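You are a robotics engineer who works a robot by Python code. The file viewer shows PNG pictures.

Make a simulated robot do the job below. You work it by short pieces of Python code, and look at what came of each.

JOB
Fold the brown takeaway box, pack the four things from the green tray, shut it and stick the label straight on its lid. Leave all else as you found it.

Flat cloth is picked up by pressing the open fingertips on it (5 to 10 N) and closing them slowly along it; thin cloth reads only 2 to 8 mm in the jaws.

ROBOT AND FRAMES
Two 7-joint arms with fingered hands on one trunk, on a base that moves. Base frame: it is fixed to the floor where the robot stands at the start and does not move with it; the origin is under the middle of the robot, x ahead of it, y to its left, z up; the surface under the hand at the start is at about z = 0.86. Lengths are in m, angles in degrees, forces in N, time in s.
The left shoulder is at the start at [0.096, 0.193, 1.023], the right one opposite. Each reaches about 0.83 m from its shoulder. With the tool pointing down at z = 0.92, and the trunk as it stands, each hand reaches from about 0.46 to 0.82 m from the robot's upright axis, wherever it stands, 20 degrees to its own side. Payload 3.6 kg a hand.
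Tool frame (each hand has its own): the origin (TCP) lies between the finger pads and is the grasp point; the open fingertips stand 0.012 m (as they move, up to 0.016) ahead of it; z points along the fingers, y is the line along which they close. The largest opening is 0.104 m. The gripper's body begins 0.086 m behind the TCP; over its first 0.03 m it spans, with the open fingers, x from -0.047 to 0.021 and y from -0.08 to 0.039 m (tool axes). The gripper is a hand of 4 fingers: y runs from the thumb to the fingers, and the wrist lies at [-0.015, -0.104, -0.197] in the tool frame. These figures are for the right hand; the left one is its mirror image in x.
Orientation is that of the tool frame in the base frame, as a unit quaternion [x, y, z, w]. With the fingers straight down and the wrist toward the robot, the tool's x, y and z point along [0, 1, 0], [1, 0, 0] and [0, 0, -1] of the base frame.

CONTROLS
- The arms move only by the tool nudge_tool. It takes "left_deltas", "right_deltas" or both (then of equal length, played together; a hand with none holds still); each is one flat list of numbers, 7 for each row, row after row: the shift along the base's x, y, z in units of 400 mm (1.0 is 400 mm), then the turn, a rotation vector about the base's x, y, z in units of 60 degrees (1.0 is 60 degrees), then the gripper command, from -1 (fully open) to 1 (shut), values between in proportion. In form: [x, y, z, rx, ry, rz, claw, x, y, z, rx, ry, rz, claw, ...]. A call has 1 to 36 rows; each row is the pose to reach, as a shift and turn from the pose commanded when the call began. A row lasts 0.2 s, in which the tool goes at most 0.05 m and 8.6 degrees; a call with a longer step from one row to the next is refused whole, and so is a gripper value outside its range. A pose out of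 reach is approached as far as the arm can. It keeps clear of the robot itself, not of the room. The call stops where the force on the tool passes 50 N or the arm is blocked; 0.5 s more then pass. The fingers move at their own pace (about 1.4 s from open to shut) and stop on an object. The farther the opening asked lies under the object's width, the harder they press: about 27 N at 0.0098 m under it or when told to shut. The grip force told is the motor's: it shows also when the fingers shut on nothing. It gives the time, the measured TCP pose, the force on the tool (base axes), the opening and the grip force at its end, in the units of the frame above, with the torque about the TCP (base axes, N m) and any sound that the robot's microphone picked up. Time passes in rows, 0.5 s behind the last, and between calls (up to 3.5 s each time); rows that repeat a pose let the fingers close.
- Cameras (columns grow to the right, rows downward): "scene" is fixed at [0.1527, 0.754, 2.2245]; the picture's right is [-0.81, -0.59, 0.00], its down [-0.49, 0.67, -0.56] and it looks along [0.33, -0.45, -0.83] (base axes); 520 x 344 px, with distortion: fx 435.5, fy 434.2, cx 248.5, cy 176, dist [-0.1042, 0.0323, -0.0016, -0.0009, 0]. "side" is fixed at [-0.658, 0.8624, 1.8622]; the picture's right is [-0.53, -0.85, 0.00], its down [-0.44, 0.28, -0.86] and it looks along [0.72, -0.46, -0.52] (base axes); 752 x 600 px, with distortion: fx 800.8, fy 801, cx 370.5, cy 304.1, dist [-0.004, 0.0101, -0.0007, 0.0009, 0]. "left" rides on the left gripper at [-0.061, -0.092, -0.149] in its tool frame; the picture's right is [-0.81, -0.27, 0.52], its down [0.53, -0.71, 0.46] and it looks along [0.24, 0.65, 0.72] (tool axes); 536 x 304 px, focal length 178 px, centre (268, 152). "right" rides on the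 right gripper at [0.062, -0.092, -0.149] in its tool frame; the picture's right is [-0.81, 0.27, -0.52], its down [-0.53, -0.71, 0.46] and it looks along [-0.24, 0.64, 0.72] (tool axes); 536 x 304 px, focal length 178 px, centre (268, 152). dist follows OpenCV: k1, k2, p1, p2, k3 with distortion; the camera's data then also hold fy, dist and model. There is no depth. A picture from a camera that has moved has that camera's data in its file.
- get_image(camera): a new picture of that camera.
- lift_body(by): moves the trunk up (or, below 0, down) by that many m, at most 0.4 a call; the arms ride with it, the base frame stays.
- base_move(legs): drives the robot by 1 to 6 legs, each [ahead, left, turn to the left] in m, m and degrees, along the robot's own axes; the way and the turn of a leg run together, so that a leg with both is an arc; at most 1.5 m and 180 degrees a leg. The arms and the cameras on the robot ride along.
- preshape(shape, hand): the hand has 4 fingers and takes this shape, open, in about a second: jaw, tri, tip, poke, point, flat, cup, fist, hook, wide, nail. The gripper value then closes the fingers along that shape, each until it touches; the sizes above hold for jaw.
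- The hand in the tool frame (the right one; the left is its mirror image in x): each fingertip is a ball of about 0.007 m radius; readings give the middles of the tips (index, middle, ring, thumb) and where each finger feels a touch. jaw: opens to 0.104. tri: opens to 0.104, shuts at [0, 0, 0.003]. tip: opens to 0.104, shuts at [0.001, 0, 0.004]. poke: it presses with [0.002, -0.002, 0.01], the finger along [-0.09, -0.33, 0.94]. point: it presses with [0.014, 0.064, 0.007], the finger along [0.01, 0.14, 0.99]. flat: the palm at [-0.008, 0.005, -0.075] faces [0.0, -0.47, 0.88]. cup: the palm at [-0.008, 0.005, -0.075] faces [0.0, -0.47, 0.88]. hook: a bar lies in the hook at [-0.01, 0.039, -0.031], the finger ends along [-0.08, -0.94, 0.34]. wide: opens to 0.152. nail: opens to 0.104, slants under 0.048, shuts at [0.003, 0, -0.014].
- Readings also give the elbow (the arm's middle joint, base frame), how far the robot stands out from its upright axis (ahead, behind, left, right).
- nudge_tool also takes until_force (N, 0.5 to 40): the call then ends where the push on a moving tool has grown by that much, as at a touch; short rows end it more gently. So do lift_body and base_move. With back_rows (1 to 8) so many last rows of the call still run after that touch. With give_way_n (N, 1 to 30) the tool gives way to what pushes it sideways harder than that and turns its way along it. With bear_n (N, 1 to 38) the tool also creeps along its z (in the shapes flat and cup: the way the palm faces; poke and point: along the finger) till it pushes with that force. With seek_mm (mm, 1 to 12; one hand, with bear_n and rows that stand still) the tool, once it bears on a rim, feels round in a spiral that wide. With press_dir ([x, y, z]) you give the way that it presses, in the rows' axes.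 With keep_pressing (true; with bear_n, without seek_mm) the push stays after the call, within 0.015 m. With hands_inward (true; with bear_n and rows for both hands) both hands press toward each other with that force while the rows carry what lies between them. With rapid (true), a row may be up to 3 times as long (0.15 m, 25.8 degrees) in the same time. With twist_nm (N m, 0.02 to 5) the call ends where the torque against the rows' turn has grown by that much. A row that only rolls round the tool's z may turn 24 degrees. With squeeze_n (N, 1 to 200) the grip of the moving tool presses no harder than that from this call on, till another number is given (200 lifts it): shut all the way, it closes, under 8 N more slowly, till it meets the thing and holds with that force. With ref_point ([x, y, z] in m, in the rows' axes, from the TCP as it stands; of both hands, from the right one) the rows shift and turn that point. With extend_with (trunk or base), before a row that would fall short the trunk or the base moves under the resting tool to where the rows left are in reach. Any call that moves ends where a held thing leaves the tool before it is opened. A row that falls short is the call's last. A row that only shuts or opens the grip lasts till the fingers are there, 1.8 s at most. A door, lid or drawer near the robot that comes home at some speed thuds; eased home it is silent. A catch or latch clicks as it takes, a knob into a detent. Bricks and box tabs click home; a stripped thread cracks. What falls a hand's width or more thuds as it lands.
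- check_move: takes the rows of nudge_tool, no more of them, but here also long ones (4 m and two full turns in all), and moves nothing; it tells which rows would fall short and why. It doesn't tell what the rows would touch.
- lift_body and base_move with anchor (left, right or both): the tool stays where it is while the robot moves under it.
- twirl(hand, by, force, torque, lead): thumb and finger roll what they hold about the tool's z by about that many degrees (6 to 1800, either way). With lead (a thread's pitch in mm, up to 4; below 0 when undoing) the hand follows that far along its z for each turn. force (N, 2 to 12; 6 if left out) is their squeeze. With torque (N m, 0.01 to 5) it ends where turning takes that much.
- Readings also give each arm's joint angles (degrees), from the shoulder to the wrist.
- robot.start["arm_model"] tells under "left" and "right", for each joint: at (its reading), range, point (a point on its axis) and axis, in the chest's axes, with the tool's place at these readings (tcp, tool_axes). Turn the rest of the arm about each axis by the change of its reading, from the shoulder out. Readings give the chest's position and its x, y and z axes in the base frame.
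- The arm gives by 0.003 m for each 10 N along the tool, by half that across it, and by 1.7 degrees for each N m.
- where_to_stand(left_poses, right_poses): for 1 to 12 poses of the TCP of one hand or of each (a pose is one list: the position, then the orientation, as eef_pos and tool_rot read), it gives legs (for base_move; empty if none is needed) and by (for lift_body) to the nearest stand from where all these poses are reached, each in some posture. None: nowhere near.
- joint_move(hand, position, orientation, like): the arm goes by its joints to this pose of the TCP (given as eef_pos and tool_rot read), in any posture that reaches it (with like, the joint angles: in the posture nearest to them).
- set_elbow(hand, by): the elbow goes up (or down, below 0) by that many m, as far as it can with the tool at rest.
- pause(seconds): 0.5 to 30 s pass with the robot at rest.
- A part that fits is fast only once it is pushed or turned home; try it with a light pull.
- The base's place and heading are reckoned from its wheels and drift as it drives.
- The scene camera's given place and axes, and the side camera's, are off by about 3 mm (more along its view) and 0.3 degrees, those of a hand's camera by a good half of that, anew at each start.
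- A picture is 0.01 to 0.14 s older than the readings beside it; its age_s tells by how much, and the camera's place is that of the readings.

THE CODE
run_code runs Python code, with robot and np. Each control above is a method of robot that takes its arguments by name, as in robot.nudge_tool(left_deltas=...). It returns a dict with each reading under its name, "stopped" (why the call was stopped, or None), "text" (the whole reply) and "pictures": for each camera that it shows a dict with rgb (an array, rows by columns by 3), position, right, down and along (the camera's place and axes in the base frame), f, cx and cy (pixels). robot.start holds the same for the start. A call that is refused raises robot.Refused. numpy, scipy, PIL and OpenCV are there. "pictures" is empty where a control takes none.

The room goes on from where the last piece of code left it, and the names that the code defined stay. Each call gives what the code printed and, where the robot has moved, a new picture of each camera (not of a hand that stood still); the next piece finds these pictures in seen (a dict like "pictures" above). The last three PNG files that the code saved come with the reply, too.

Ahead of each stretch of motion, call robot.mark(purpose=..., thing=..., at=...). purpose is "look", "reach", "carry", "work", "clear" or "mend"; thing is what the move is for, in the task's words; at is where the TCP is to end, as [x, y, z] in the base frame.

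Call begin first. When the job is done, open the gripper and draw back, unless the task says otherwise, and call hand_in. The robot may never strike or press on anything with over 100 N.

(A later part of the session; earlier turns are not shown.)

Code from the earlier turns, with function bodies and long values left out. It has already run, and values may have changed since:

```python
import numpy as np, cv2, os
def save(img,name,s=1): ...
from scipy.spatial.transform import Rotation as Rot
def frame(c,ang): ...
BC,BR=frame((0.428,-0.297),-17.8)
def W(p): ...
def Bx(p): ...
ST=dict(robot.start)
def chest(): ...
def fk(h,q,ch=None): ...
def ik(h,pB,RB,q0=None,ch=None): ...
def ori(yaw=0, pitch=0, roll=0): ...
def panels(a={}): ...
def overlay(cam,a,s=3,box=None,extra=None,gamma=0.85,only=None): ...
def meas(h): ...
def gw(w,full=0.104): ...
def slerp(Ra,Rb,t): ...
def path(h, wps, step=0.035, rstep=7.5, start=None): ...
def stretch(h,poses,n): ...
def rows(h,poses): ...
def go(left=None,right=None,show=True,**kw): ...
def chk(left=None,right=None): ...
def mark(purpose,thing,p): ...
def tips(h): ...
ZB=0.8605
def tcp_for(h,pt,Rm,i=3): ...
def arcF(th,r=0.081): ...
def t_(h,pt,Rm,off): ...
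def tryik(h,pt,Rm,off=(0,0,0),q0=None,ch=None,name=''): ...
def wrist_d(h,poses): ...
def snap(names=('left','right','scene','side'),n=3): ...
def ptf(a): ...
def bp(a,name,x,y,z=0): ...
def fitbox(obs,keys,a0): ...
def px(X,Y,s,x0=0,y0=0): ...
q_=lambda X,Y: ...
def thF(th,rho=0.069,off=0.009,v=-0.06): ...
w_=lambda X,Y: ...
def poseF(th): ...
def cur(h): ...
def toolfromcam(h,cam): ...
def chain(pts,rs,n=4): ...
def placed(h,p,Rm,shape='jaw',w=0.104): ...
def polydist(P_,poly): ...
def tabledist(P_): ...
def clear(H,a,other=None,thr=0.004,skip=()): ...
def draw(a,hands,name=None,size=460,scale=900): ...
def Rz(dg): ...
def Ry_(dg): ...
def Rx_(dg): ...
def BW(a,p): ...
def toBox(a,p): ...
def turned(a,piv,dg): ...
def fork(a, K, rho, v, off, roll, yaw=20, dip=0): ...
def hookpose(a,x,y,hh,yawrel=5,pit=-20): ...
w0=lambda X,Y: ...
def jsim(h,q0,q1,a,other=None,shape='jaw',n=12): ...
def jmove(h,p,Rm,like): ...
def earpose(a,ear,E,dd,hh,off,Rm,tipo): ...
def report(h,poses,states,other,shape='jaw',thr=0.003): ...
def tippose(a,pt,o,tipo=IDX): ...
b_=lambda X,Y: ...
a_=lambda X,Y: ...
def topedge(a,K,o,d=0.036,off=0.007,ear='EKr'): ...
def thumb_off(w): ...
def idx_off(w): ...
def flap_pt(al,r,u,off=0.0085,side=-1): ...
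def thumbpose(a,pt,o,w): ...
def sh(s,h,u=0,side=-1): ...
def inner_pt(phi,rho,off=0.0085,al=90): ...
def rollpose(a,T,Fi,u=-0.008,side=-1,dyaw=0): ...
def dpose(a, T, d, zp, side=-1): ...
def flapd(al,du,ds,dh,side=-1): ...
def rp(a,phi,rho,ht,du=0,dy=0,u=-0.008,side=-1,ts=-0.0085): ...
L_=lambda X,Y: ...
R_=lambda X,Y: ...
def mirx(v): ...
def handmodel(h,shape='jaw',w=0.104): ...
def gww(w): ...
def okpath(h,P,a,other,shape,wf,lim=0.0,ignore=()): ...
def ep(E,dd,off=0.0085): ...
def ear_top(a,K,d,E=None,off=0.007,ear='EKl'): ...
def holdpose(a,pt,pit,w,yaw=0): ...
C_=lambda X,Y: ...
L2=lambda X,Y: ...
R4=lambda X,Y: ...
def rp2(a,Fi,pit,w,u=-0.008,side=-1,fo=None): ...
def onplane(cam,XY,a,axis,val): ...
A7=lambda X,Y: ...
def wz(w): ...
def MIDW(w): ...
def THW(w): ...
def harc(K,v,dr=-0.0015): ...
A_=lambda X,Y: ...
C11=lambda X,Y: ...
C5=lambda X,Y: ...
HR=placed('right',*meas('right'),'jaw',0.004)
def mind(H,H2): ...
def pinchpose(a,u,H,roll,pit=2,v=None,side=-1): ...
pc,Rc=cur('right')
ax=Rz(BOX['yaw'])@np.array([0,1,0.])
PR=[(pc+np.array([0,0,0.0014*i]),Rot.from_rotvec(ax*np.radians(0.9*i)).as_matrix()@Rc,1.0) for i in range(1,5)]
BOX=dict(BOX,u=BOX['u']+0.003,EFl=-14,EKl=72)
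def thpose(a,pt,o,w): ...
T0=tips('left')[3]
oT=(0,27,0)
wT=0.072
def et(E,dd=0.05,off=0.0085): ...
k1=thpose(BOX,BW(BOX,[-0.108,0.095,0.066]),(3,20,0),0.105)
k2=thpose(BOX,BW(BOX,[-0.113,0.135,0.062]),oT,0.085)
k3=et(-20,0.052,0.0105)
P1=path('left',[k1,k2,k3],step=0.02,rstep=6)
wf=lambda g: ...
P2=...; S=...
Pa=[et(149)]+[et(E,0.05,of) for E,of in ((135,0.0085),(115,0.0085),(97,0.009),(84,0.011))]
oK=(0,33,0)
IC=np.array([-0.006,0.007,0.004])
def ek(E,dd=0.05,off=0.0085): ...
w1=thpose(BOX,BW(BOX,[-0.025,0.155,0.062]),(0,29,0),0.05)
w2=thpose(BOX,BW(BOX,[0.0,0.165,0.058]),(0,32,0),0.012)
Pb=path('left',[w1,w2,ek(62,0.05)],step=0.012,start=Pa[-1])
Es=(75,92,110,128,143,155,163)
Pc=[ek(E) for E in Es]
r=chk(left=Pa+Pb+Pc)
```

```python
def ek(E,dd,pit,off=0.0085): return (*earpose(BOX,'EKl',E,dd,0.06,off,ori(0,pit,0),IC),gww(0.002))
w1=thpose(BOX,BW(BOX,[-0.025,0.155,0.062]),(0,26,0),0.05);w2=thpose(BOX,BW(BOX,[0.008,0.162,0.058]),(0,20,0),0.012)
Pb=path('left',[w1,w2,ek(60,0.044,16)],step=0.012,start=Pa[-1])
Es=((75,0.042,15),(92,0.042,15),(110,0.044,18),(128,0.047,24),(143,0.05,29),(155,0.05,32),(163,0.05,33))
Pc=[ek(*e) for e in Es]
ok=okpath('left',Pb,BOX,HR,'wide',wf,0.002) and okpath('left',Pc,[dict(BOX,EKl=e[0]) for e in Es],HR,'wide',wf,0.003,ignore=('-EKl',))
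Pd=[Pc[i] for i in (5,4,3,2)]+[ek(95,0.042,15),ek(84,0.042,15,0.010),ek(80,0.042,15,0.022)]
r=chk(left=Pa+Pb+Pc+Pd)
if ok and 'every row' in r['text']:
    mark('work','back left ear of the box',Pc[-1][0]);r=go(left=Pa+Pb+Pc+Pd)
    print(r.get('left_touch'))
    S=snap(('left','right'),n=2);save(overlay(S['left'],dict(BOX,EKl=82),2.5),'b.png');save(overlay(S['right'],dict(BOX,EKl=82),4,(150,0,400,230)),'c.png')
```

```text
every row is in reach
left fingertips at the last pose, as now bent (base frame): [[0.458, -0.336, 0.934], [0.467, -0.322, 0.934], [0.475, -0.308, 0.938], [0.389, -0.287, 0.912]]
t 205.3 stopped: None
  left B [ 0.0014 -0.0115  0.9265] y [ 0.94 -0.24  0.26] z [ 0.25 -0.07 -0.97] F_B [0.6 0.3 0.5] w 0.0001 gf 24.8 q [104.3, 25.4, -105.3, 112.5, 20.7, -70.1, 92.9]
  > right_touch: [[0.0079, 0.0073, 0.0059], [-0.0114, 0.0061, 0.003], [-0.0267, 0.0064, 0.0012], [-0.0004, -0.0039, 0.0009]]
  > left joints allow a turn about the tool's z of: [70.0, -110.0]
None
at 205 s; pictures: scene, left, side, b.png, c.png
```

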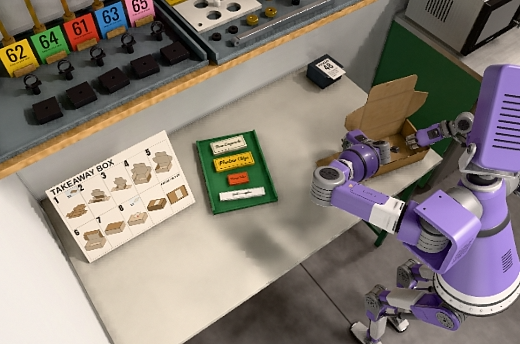

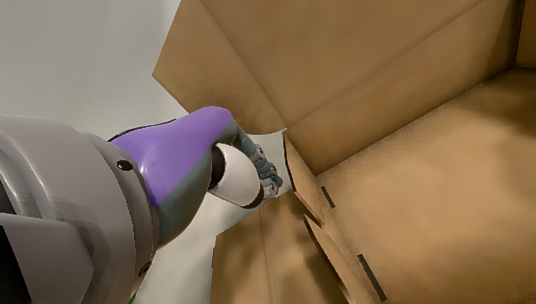

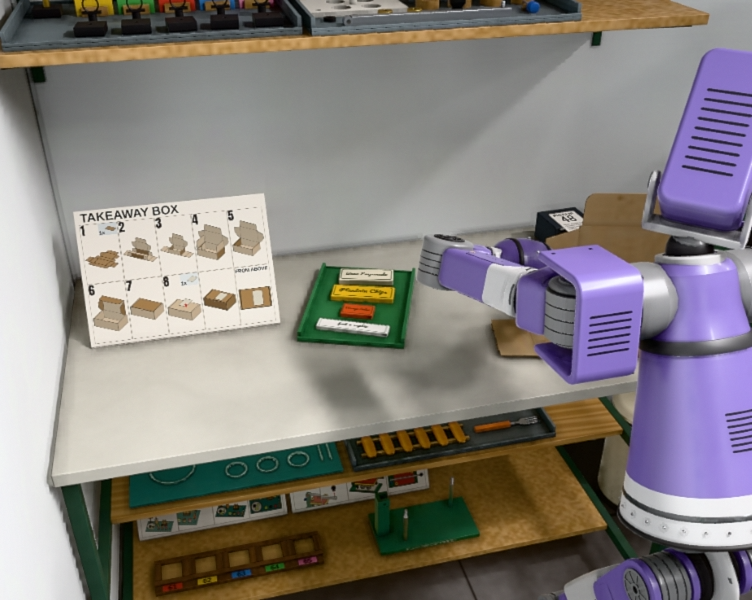

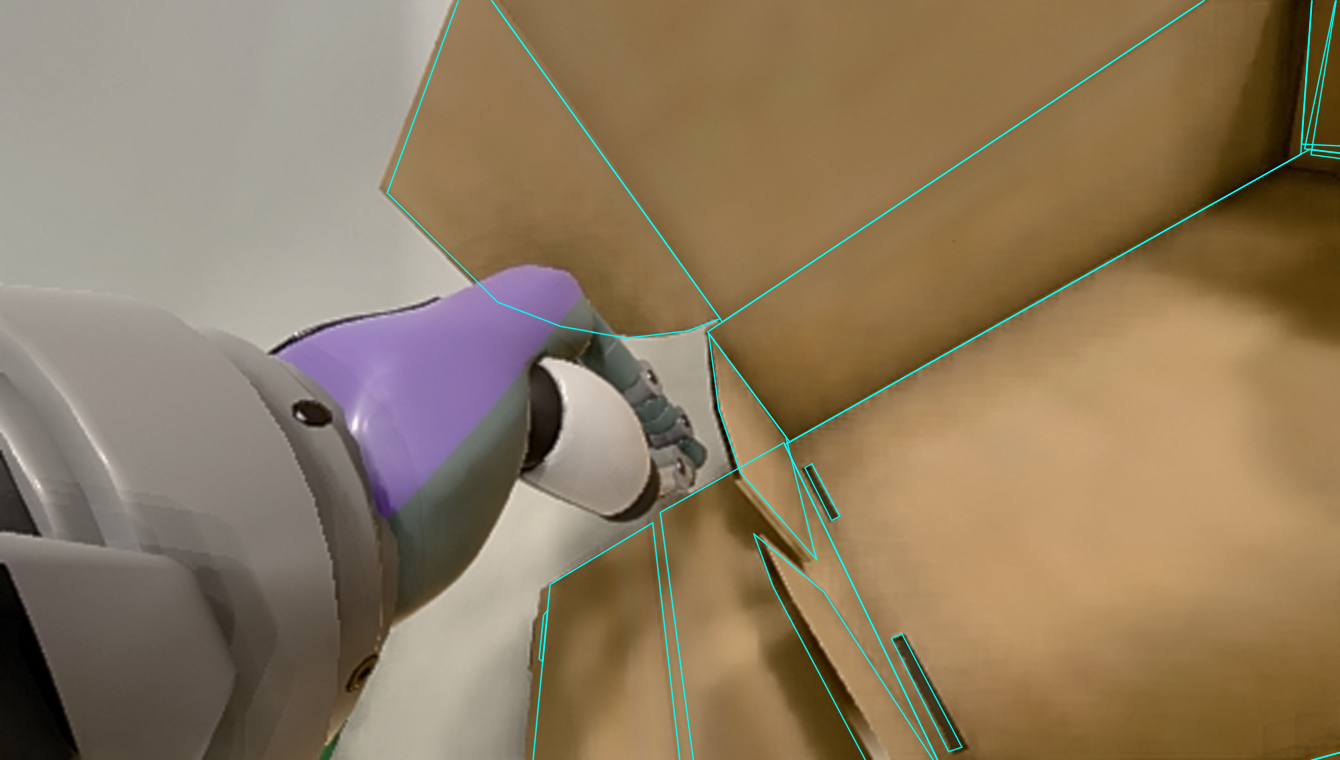

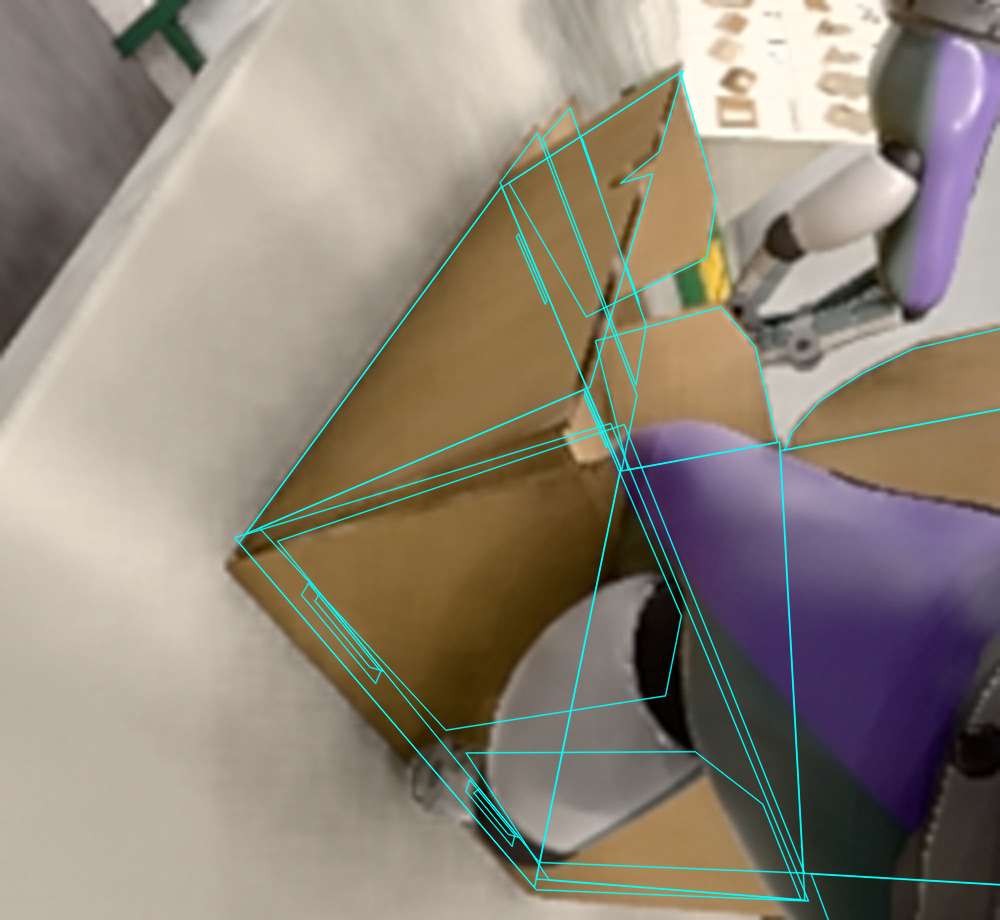

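```python
def Rx_m(d): return Rot.from_euler('x',d,degrees=True).as_matrix()
def boxT(a):
    Rt=Rx_m(a.get('tilt',0));piv=np.array([0,-0.121,0]);Ry=Rz(a.get('yaw',0))
    return Ry@Rt,np.array([a.get('u',0),a.get('v',0),ZB+a.get('z',0)])+Ry@(piv-Rt@piv)
def ptf(a):
    g=lambda k:np.radians(a.get(k,0))
    def T(Tr,axis,pt,ang):
        Rm,t=Tr;Ri=Rot.from_rotvec(np.array(axis,float)*ang).as_matrix();pt=np.array(pt,float)
        return Rm@Ri, Rm@(pt-Ri@pt)+t
    o={}
    I=o['floor']=boxT(a)
    o['F']=T(I,(0,1,0),(-.0765,0,0),g('F'));o['K']=T(I,(0,-1,0),(.0765,0,0),g('K'))
    o['L']=T(o['K'],(0,-1,0),(.158,0,0),g('L'));o['T']=T(o['L'],(0,-1,0),(.308,0,0),g('T'))
    for s,n in ((1,'l'),(-1,'r')):
        o['EF'+n]=T(o['F'],(s,0,0),(0,s*.118,0),g('EF'+n));o['EK'+n]=T(o['K'],(s,0,0),(0,s*.118,0),g('EK'+n))
        o['W'+n]=T(o['L'],(s,0,0),(0,s*.11,0),g('W'+n));o['O'+n]=T(I,(s,0,0),(0,s*.121,0),g('O'+n))
        o['N'+n]=T(T(o['O'+n],(s,0,0),(0,s*.204,0),g('N'+n)/2),(s,0,0),(0,s*.21,0),g('N'+n)/2)
    return o
POLY={'floor':[(-.0765,-.121),(-.0765,.121),(.0765,.121),(.0765,-.121)],'F':[(-.0765,-.118),(-.0765,.118),(-.158,.118),(-.158,.012),(-.148,0),(-.158,-.012),(-.158,-.118)],
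'K':[(.0765,-.118),(.0765,.118),(.158,.118),(.158,-.118)],'L':[(.158,-.11),(.158,.11),(.308,.11),(.308,-.11)],
'T':[(.308,-.105),(.308,.105),(.367,.105),(.379,.1),(.384,.088),(.384,-.088),(.379,-.1),(.367,-.105)]}
for s,n in ((1,'l'),(-1,'r')):
    POLY['EF'+n]=[(-.081,s*.118),(-.081,s*.19),(-.14,s*.19),(-.151,s*.168),(-.155,s*.118)];POLY['EK'+n]=[(-x,y) for x,y in POLY['EF'+n]]
    POLY['W'+n]=[(.16,s*.11),(.164,s*.125),(.178,s*.149),(.2,s*.168),(.224,s*.181),(.277,s*.181),(.302,s*.11)]
    POLY['O'+n]=[(-.078,s*.121),(-.078,s*.204),(.078,s*.204),(.078,s*.121)];POLY['N'+n]=[(-.074,s*.21),(-.071,s*.29),(.071,s*.29),(.074,s*.21)]
def panels(a={}):
    o=ptf(a);out={n:np.array([o[n][0]@np.array([x,y,0])+o[n][1] for x,y in poly]) for n,poly in POLY.items()}
    for s,n in ((1,'l'),(-1,'r')):
        for j in (1,-1): out['slot%s%d'%(n,j)]=np.array([o['floor'][0]@np.array([x,y,0])+o['floor'][1] for x,y in [(j*.025,s*.113),(j*.025,s*.117),(j*.057,s*.117),(j*.057,s*.113)]])
    return out
BOX=dict(BOX,EKl=81,EFl=80,tilt=0.7,v=BOX['v']-0.001)
def carry(a0,a1,pose):
    R0b,t0=boxT(a0);R1b,t1=boxT(a1);D=R1b@R0b.T;return D@(pose[0]-t0)+t1,D@pose[1]
pr=meas('right');print(toBox(BOX,pr[0]),toBox(BOX,cur('right')[0]),ST['right_wrist_force'])
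B1=dict(BOX,u=-0.088,v=-0.04,yaw=-1,tilt=10.5,z=0.001);B2=dict(B1,tilt=0,z=0)
def lerpbox(a,b,t): return {k:a.get(k,0)*(1-t)+b.get(k,0)*t for k in set(a)|set(b)}
for b in (B1,B2): tryik('right',*carry(BOX,b,pr))
def LTH(w): return THW(w)
def ldpose(a,T,d,zp):
    d=np.array(d,float);w=max(0,min(0.104,np.linalg.norm(d)-0.015));y=d/np.linalg.norm(d);z=np.array(zp,float);z=z-y*(z@y);z/=np.linalg.norm(z)
    Rm=Rz(a['yaw'])@np.stack([np.cross(y,z),y,z],1);return BW(a,T)-Rm@THW(w),Rm,gww(w)
oL=(16,0,-76)
print(toBox(B2,bp(B1,'Nl',0,0.29)))
q=None
for pt in ([-0.012,0.315,0.05],[-0.012,0.255,0.05]):
    p,Rm,g=thpose(B2,BW(B2,pt),oL,0.03);q=tryik('left',p,Rm,q0=q);print(wrist_d('left',[(p,Rm,0)]),clear(placed('left',p,Rm,'jaw',0.03),B1,None,thr=0.012))
```

```text
[-0.0044 -0.1202  0.0173] [-0.004  -0.1192  0.0097] [2.1, -0.6, 16.0]
 [ 18.  37.   1. 118.  78. -67. -83.] err 0.0 elbow [-0.45 -0.36  0.97] wrist [-0.18 -0.3   1.03]
 [ 22.  39.  -6. 123.  66. -70. -74.] err 0.0 elbow [-0.44 -0.37  0.98] wrist [-0.18 -0.27  1.06]
[-0.      0.2831  0.0759]
 [ 68.  80. -95. 100.  55.  36.  91.] err 0.0 elbow [-0.4   0.51  1.16] wrist [-0.22  0.44  0.94]
[0.433] []
 [ 60.  77. -86. 107.  69.  29.  74.] err 0.0 elbow [-0.4   0.51  1.14] wrist [-0.23  0.38  0.94]
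[0.403] ['idx-Nl 6', 'thumb-Nl 5']
at 205 s; pictures: none, as the robot has not moved
```

```python
fin=thpose(B2,BW(B2,[-0.012,0.318,0.05]),oL,0.03)
p0,R0l=cur('left')
wps=[(np.array([-0.02,0.06,0.965]),slerp(R0l,fin[1],0.2),gww(0.015)),(np.array([-0.06,0.20,0.985]),slerp(R0l,fin[1],0.6),gww(0.03)),(fin[0]+[0,0.008,0.05],slerp(R0l,fin[1],0.92),gww(0.03)),fin]
PL=path('left',wps,step=0.028,rstep=6.5);n=len(PL);print(n)
As=[]
for i in range(n):
    t=np.clip((i+1)/(n-2),0,1);t=t*t*(3-2*t);b=lerpbox(BOX,B1,t);b['tilt']=float(np.interp(i+1,[0,2,n*0.45,n-1],[0.7,2.5,4,10.5]));b['z']=float(np.interp(i+1,[0,2,n-3,n],[0,0.003,0.003,0.0]));As.append(b)
PR=[(*carry(BOX,b,pr),1.0) for b in As]
ok=okpath('left',PL,As,None,'wide',wf,0.008)
r=chk(left=PL,right=PR)
if ok and 'every row' in r['text']:
    mark('carry','box',PR[-1][0]);r=go(left=PL,right=PR)
    BOX=As[-1]
    S=snap(('left','right'),n=2);save(overlay(S['left'],BOX,2.5),'b.png');save(overlay(S['right'],BOX,2.5),'c.png')
```

```text
16
every row is in reach
left fingertips at the last pose, as now bent (base frame): [[0.449, -0.008, 0.917], [0.448, -0.003, 0.901], [0.451, 0.004, 0.886], [0.446, -0.003, 0.911]]
right fingertips at the last pose, as now bent (base frame): [[0.286, -0.412, 0.874], [0.3, -0.417, 0.882], [0.312, -0.423, 0.892], [0.285, -0.431, 0.875]]
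t 210.8 stopped: None
  left B [-0.0727  0.2866  0.911 ] y [0.97 0.26 0.  ] z [ 0.25 -0.94 -0.24] F_B [-0.3 -0.6  0.4] w 0.0289 gf 0.1 q [10.4, 71.8, -24.2, 99.2, 19.0, 26.6, 117.9]
  right B [-0.0946 -0.1636  0.8774] y [0.01 0.98 0.19] z [ 0.48  0.16 -0.86] F_B [0.2 1.2 3.6] w 0.0099 gf 25.2 q [17.8, 34.5, 2.6, 118.5, 76.5, -70.1, -82.2]
  > right_touch: [[0.0074, 0.0058, 0.0044], [-0.0106, 0.0066, 0.0033], [-0.0281, 0.006, -0.0003], [-0.0005, -0.0028, 0.0003]]
  > left joints allow a turn about the tool's z of: [100.0, -20.0]
  > right joints allow a turn about the tool's z of: [70.0, -220.0]
at 211 s; pictures: scene, right, left, side, b.png, c.png
```

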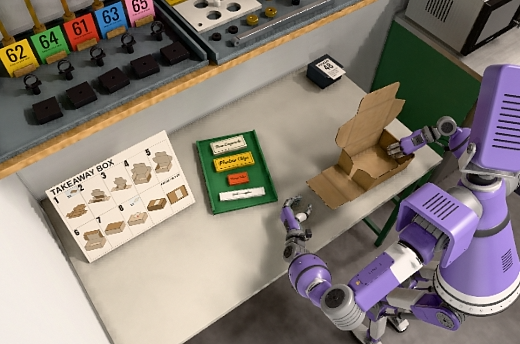

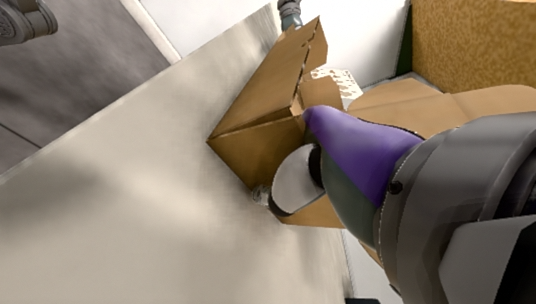

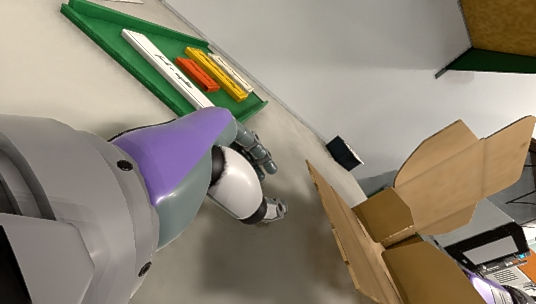

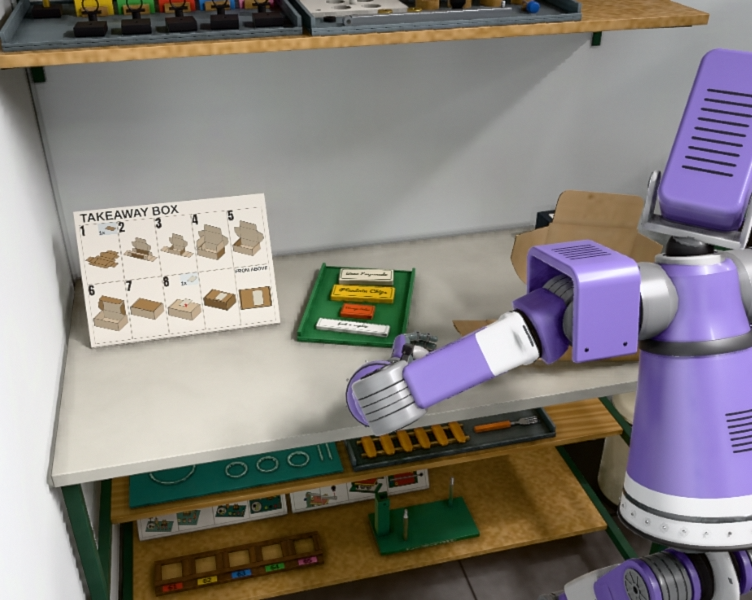

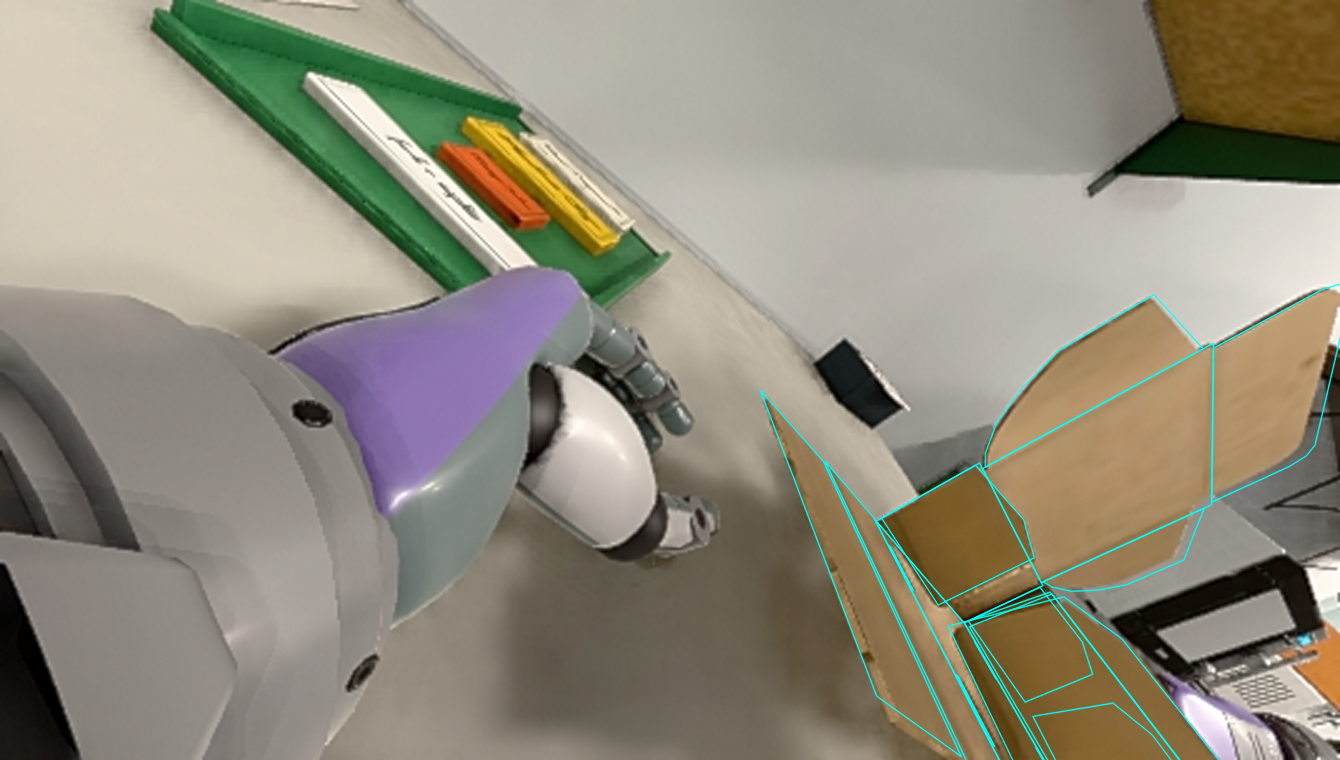

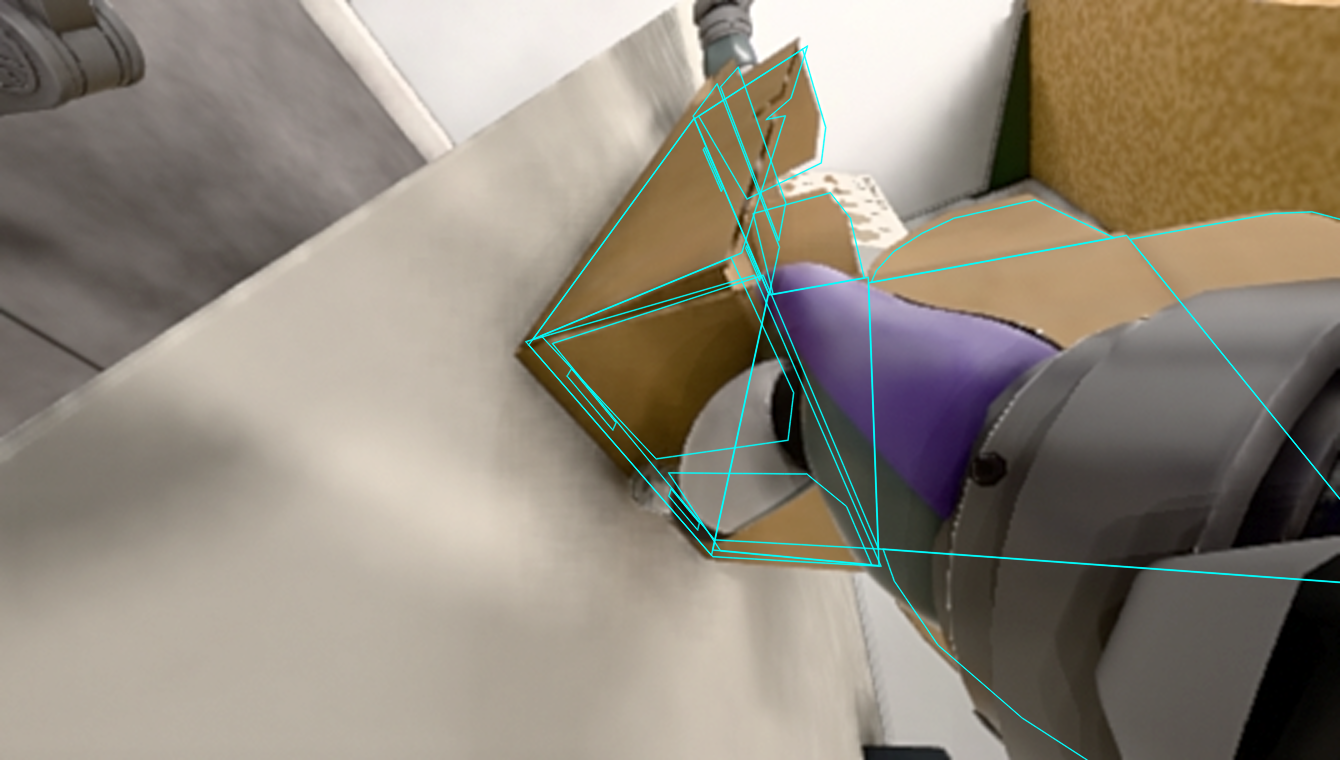

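```python
S2=S
zpL=ori(*oL)[:,2];print(zpL)
def lrp(a,phi,rho,ht,du=0,dy=0,u=-0.010,ts=-0.009):
    Fi=inner_pt(phi,rho);T=np.array([ts,ht]);d=Fi-T
    pit=np.arctan2(d[1],d[0]);pit=min(pit,np.radians(64));zp=np.array([np.sin(np.radians(dy)),-np.sin(pit),-np.cos(pit)])
    return ldpose(a,sh(*T,u,1),[du,-d[0],d[1]],zp)
zp2=np.array([0.3,-0.88,-0.37])
KA=[thpose(B2,BW(B2,[-0.012,0.236,0.05]),oL,0.03)]
KB=[(28,thpose(B2,BW(B2,flap_pt(29,0.118,-0.012,0.009,1)),oL,0.03)),(40,thpose(B2,BW(B2,flap_pt(40,0.104,-0.012,0.0085,1)),oL,0.03)),
 (52,ldpose(B2,flap_pt(52,0.09,-0.012,side=1),flapd(52,0.047,-0.012,0.004,1),zpL)),
 (65,ldpose(B2,flap_pt(65,0.078,-0.011,side=1),flapd(65,0.048,-0.009,0.012,1),zp2)),
 (78,ldpose(B2,flap_pt(78,0.07,-0.011,side=1),flapd(78,0.047,-0.004,0.024,1),zp2)),
 (89,ldpose(B2,flap_pt(89,0.067,-0.010,side=1),flapd(89,0.042,0.001,0.040,1),zp2))]
RO=((14,0.034,0.068,0.032,20),(30,0.04,0.068,0.018,17),(46,0.044,0.067,0.007,12),(62,0.044,0.064,0,7),(78,0.042,0.06,0,3),(92,0.04,0.057,0,0),(106,0.04,0.058,0,0),(121,0.04,0.058,0,0),(135,0.041,0.056,0,0),(148,0.043,0.052,0,0))
KC=[(x[0],lrp(B2,*x)) for x in RO]
q=None
for st,k in [(dict(B2,Ol=al,EKl=max(81,al),EFl=max(80,al)),k) for al,k in KB]+[(dict(B2,Ol=90,Nl=ph,EKl=90,EFl=90),k) for ph,k in KC]:
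    q=tryik('left',k[0],k[1],q0=q,name='%d/%d'%(st['Ol'],st.get('Nl',0)));print('    w %.3f'%wf(k[2]),clear(placed('left',k[0],k[1],'jaw',wf(k[2])),st,None,thr=0.003))
```

```text
[ 0.2674 -0.9327 -0.2419]
28/0 [ 13.  63. -26. 110.  22.  11. 107.] err 0.0 elbow [-0.46  0.48  1.06] wrist [-0.23  0.36  0.94]
    w 0.030 ['idx-Nl -2', 'thumb-Nl -2']
40/0 [ 14.  61. -26. 114.  26.   6. 102.] err 0.0 elbow [-0.46  0.47  1.06] wrist [-0.23  0.34  0.95]
    w 0.030 ['idx-Nl 2', 'thumb-Nl -0']
52/0 [ 21.  62. -33. 116.  33.   1. 100.] err 0.0 elbow [-0.44  0.48  1.06] wrist [-0.22  0.32  0.97]
    w 0.034 ['thumb-Ol 2', 'thumb-Nl -0']
65/0 [ 14.  52. -23. 122.  21.  -9.  90.] err 0.0 elbow [-0.47  0.45  1.02] wrist [-0.23  0.28  0.98]
    w 0.035 ['thumb-Ol -0']
78/0 [ 15.  47. -25. 117.  13.   4.  80.] err 0.0 elbow [-0.47  0.43  1.  ] wrist [-0.23  0.27  0.95]
    w 0.038 ['idx-Nl -1', 'thumb-Ol -0']
89/0 [ 21.  47. -30. 111.   4.  19.  74.] err 0.0 elbow [-0.44  0.43  1.  ] wrist [-0.2   0.28  0.93]
    w 0.043 ['idx-Nl -5', 'thumb-EFl 3', 'thumb-Ol -0']
90/14 [ 24.  47. -31. 107.  -3.  30.  66.] err 0.0 elbow [-0.43  0.43  1.  ] wrist [-0.19  0.28  0.93]
    w 0.050 ['idx-Nl -4', 'mid-Nl 3', 'thumb-Ol 1']
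90/30 [ 34.  50. -38. 103. -12.  39.  66.] err 0.0 elbow [-0.4   0.44  1.01] wrist [-0.15  0.29  0.95]
    w 0.052 ['idx-Nl -3', 'mid-Nl 1', 'thumb-Ol 1']
90/46 [ 45.  53. -46. 103. -22.  43.  71.] err 0.0 elbow [-0.36  0.44  1.04] wrist [-0.12  0.29  0.98]
    w 0.054 ['idx-Nl -2', 'mid-Nl 1', 'thumb-Ol 1']
90/62 [ 55.  54. -54. 102. -32.  46.  80.] err 0.0 elbow [-0.34  0.45  1.06] wrist [-0.1   0.29  1.01]
    w 0.055 ['idx-Nl -2', 'mid-Nl -0', 'ring-Nl 2', 'thumb-Ol 1']
90/78 [ 64.  54. -61. 102. -40.  46.  90.] err 0.0 elbow [-0.32  0.45  1.08] wrist [-0.09  0.27  1.03]
    w 0.054 ['idx-Nl -2', 'mid-Nl -1', 'ring-Nl -0', 'thumb-Ol 1']
90/92 [ 70.  54. -66. 102. -45.  47.  98.] err 0.0 elbow [-0.3   0.44  1.09] wrist [-0.08  0.26  1.04]
    w 0.050 ['idx-Nl -2', 'mid-Nl -2', 'ring-Nl -2', 'thumb-Ol 1']
90/106 [ 79.  54. -74. 105. -56.  44. 111.] err 0.0 elbow [-0.28  0.44  1.11] wrist [-0.08  0.24  1.07]
    w 0.045 ['idx-Nl -2', 'mid-Nl -2', 'ring-Nl -2', 'thumb-Ol 1']
90/121 [ 88.  52. -82. 108. -67.  45. 125.] err 0.0 elbow [-0.26  0.44  1.13] wrist [-0.08  0.22  1.09]
    w 0.040 ['idx-Nl -1', 'mid-Nl -1', 'ring-Nl -1', 'thumb-Ol 1']
90/135 [ 94.  49. -87. 109. -76.  47. 136.] err 0.0 elbow [-0.25  0.43  1.15] wrist [-0.08  0.19  1.1 ]
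    w 0.035 ['idx-Nl -1', 'mid-Nl -1', 'ring-Nl -1', 'thumb-Ol 1']
90/148 [ 96.  47. -89. 109. -83.  51. 143.] err 0.0 elbow [-0.23  0.42  1.15] wrist [-0.08  0.17  1.11]
    w 0.030 ['idx-Nl -1', 'mid-Nl -1', 'ring-Nl -1', 'thumb-Ol 1']
at 211 s; pictures: none, as the robot has not moved
```

```python
zp2=np.array([0.33,-0.8,-0.5])
def lrp(a,phi,rho,ht,du=0,dy=0,u=-0.010,ts=-0.009):
    Fi=inner_pt(phi,rho);T=np.array([ts,ht]);d=Fi-T
    pit=np.arctan2(d[1],d[0]);pit=min(pit,np.radians(52));zp=np.array([np.sin(np.radians(dy)),-np.sin(pit),-np.cos(pit)])
    return ldpose(a,sh(*T,u,1),[du,-d[0],d[1]],zp)
KB=KB[:3]+[(65,ldpose(B2,flap_pt(65,0.078,-0.011,side=1),flapd(65,0.048,-0.009,0.010,1),[0.3,-0.87,-0.38])),
 (78,ldpose(B2,flap_pt(78,0.07,-0.011,side=1),flapd(78,0.047,-0.004,0.02,1),zp2)),
 (89,ldpose(B2,flap_pt(89,0.067,-0.010,side=1),flapd(89,0.044,0.001,0.034,1),zp2))]
RO=((16,0.03,0.068,0.034,24),(32,0.038,0.068,0.02,19),(47,0.043,0.067,0.008,13),(62,0.044,0.064,0,7),(78,0.042,0.06,0,3),(92,0.04,0.057,0,0),(106,0.04,0.058,0,0),(121,0.04,0.058,0,0),(135,0.041,0.056,0,0),(148,0.043,0.052,0,0))
KC=[(x[0],lrp(B2,*x)) for x in RO]
print([round((k[0]+k[1]@np.array([0.015,-0.104,-0.197]))[2],3) for _,k in KB+KC])
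def lpinch(a,u,H,roll,pit=2,v=0.118,g=1.0):
    Rm=Rz(a['yaw'])@ori(-90,pit,roll);return BW(a,[u,v,H])-Rm@np.array([0,0.002,0.002]),Rm,g
PA=path('left',KA,step=0.025);PB=path('left',[k for _,k in KB],step=0.016,rstep=6,start=PA[-1]);PC=path('left',[k for _,k in KC],step=0.014,rstep=6,start=PB[-1])
PD=path('left',[lpinch(B2,-0.004,0.04,12),lpinch(B2,0,0.016,31)],step=0.01,start=PC[-1])
print(len(PA),len(PB),len(PC),len(PD))
r=chk(left=PA+PB+PC+PD)
print(r.keys())
```

```text
[np.float64(0.943), np.float64(0.954), np.float64(0.966), np.float64(0.982), np.float64(0.986), np.float64(0.966), np.float64(0.953), np.float64(0.955), np.float64(0.98), np.float64(1.007), np.float64(1.027), np.float64(1.04), np.float64(1.067), np.float64(1.09), np.float64(1.104), np.float64(1.11)]
4 16 26 5
every row is in reach
left fingertips at the last pose, as now bent (base frame): [[0.36, -0.214, 0.873], [0.374, -0.219, 0.882], [0.386, -0.223, 0.894], [0.38, -0.173, 0.876]]
dict_keys(['stopped', 'text', 'every row is in reach', 'left fingertips at the last pose, as now bent (base frame)', 'pictures'])
at 211 s; pictures: scene, side
```

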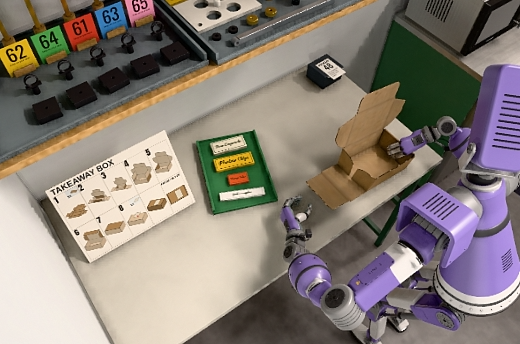

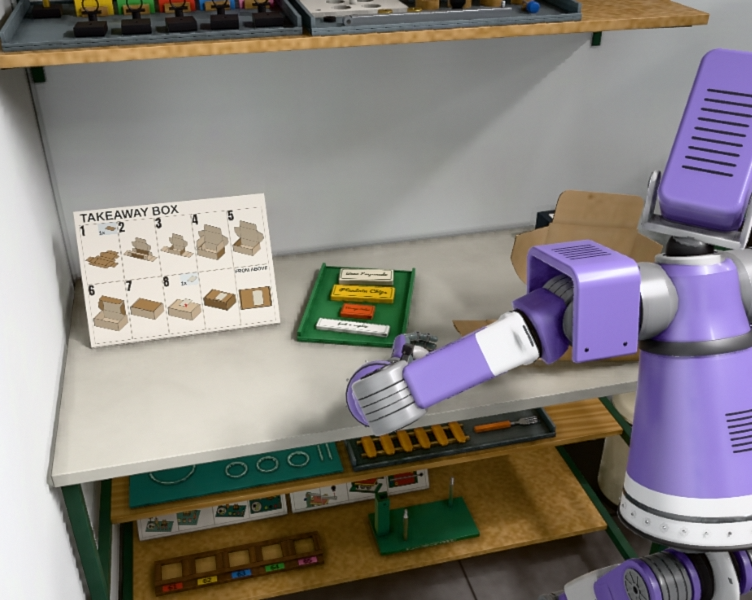

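```python
PRd=[(*carry(As[0]|dict(u=As[0]['u']),As[0],pr),1.0)]  # placeholder, rebuilt below
A_ref=dict(BOX);pr2=cur('right')
PRd=[(*carry(A_ref,dict(B2,tilt=t,z=z),pr2),1.0) for t,z in ((10.5,0),(10.5,0),(10.5,0),(10,0),(8,-0.001),(5,-0.002),(2,-0.003),(-1,-0.0035),(-3.5,-0.004))]
PLd=PA+path('left',[KB[0][1]],step=0.001,start=PA[-1])[::1];PLd=PA+stretch('left',[KB[0][1]],1)*0+[(PA[-1][0]*(1-t)+KB[0][1][0]*t,PA[-1][1],PA[-1][2]) for t in (0.2,0.4,0.6,0.8,1)]
mark('work','left side wall of the box',KB[-1][1][0]);r=go(left=PLd,right=PRd)
print((np.array(r['right_ft_torque'])@BR@Rz(B2['yaw'])).round(2),r.get('left_touch'))
BOX=dict(B2,Ol=29)
if not r['stopped']:
    S=snap(('left',),n=1);save(overlay(S['left'],BOX,2.5),'a.png')
    PB=path('left',[k for _,k in KB[1:]],step=0.016,rstep=6)
    r=go(left=PB+[PB[-1]],until_force=10);BOX=dict(B2,Ol=89,Nl=6,EKl=90,EFl=90)
    print(r['right_wrist_force'],(np.array(r['right_ft_torque'])@BR@Rz(B2['yaw'])).round(2),r.get('left_touch'),[toBox(BOX,t).round(4) for t in tips('left')])
S=snap(('left','right'),n=2);save(overlay(S['left'],BOX,2.5),'b.png');save(overlay(S['right'],BOX,4,(150,0,400,230)),'c.png')
```

```text
t 213.1 stopped: None
  left B [-0.0747  0.1992  0.9116] y [0.97 0.26 0.  ] z [ 0.25 -0.94 -0.24] F_B [ 0.5  0.7 -0.5] w 0.0295 gf 0.1 q [13.0, 62.3, -25.5, 110.3, 17.7, 10.5, 111.2]
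  right B [-0.0945 -0.1612  0.8787] y [ 0.01  1.   -0.04] z [ 0.49 -0.04 -0.87] F_B [-2.5 -2.  12.2] w 0.0098 gf 25.4 q [22.4, 36.5, -5.4, 124.6, 60.8, -74.4, -72.5]
  > left_touch: [[-0.0119, 0.0217, 0.005], -, -, [-0.0068, -0.0233, 0.0038]]
  > right_touch: [[0.0085, 0.0074, 0.0069], [-0.0109, 0.0052, 0.0028], [-0.028, 0.0054, 0.0003], [-0.0006, -0.005, 0.0014]]
  > left joints allow a turn about the tool's z of: [340.0, -190.0]
  > right joints allow a turn about the tool's z of: [60.0, -220.0]
[ 0.16  0.13 -0.02] [[-0.0119, 0.0217, 0.005], None, None, [-0.0068, -0.0233, 0.0038]]
t 218.1 stopped: None
  left B [-0.0744  0.0945  0.9466] y [ 0.79 -0.02  0.61] z [ 0.34 -0.81 -0.48] F_B [0.  0.9 0. ] w 0.0397 gf 0.1 q [18.8, 48.3, -28.1, 119.3, -8.3, 1.9, 85.9]
  > left_touch: [[-0.0104, 0.0292, 0.012], -, -, -]
  > right_touch: [[0.0059, 0.0074, 0.0055], [-0.0108, 0.0058, 0.0031], [-0.0276, 0.0035, 0.0006], [-0.001, -0.0037, 0.001]]
  > left joints allow a turn about the tool's z of: [280.0, -150.0]
[-2.8, -1.9, 9.3] [0.15 0.07 0.01] [[-0.0104, 0.0292, 0.012], None, None, None] [array([0.032 , 0.1276, 0.1055]), array([0.0395, 0.1375, 0.0934]), array([0.0471, 0.1515, 0.0863]), array([-0.0095,  0.1322,  0.068 ])]
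at 218 s; pictures: scene, right, left, side, a.png, b.png, c.png
```

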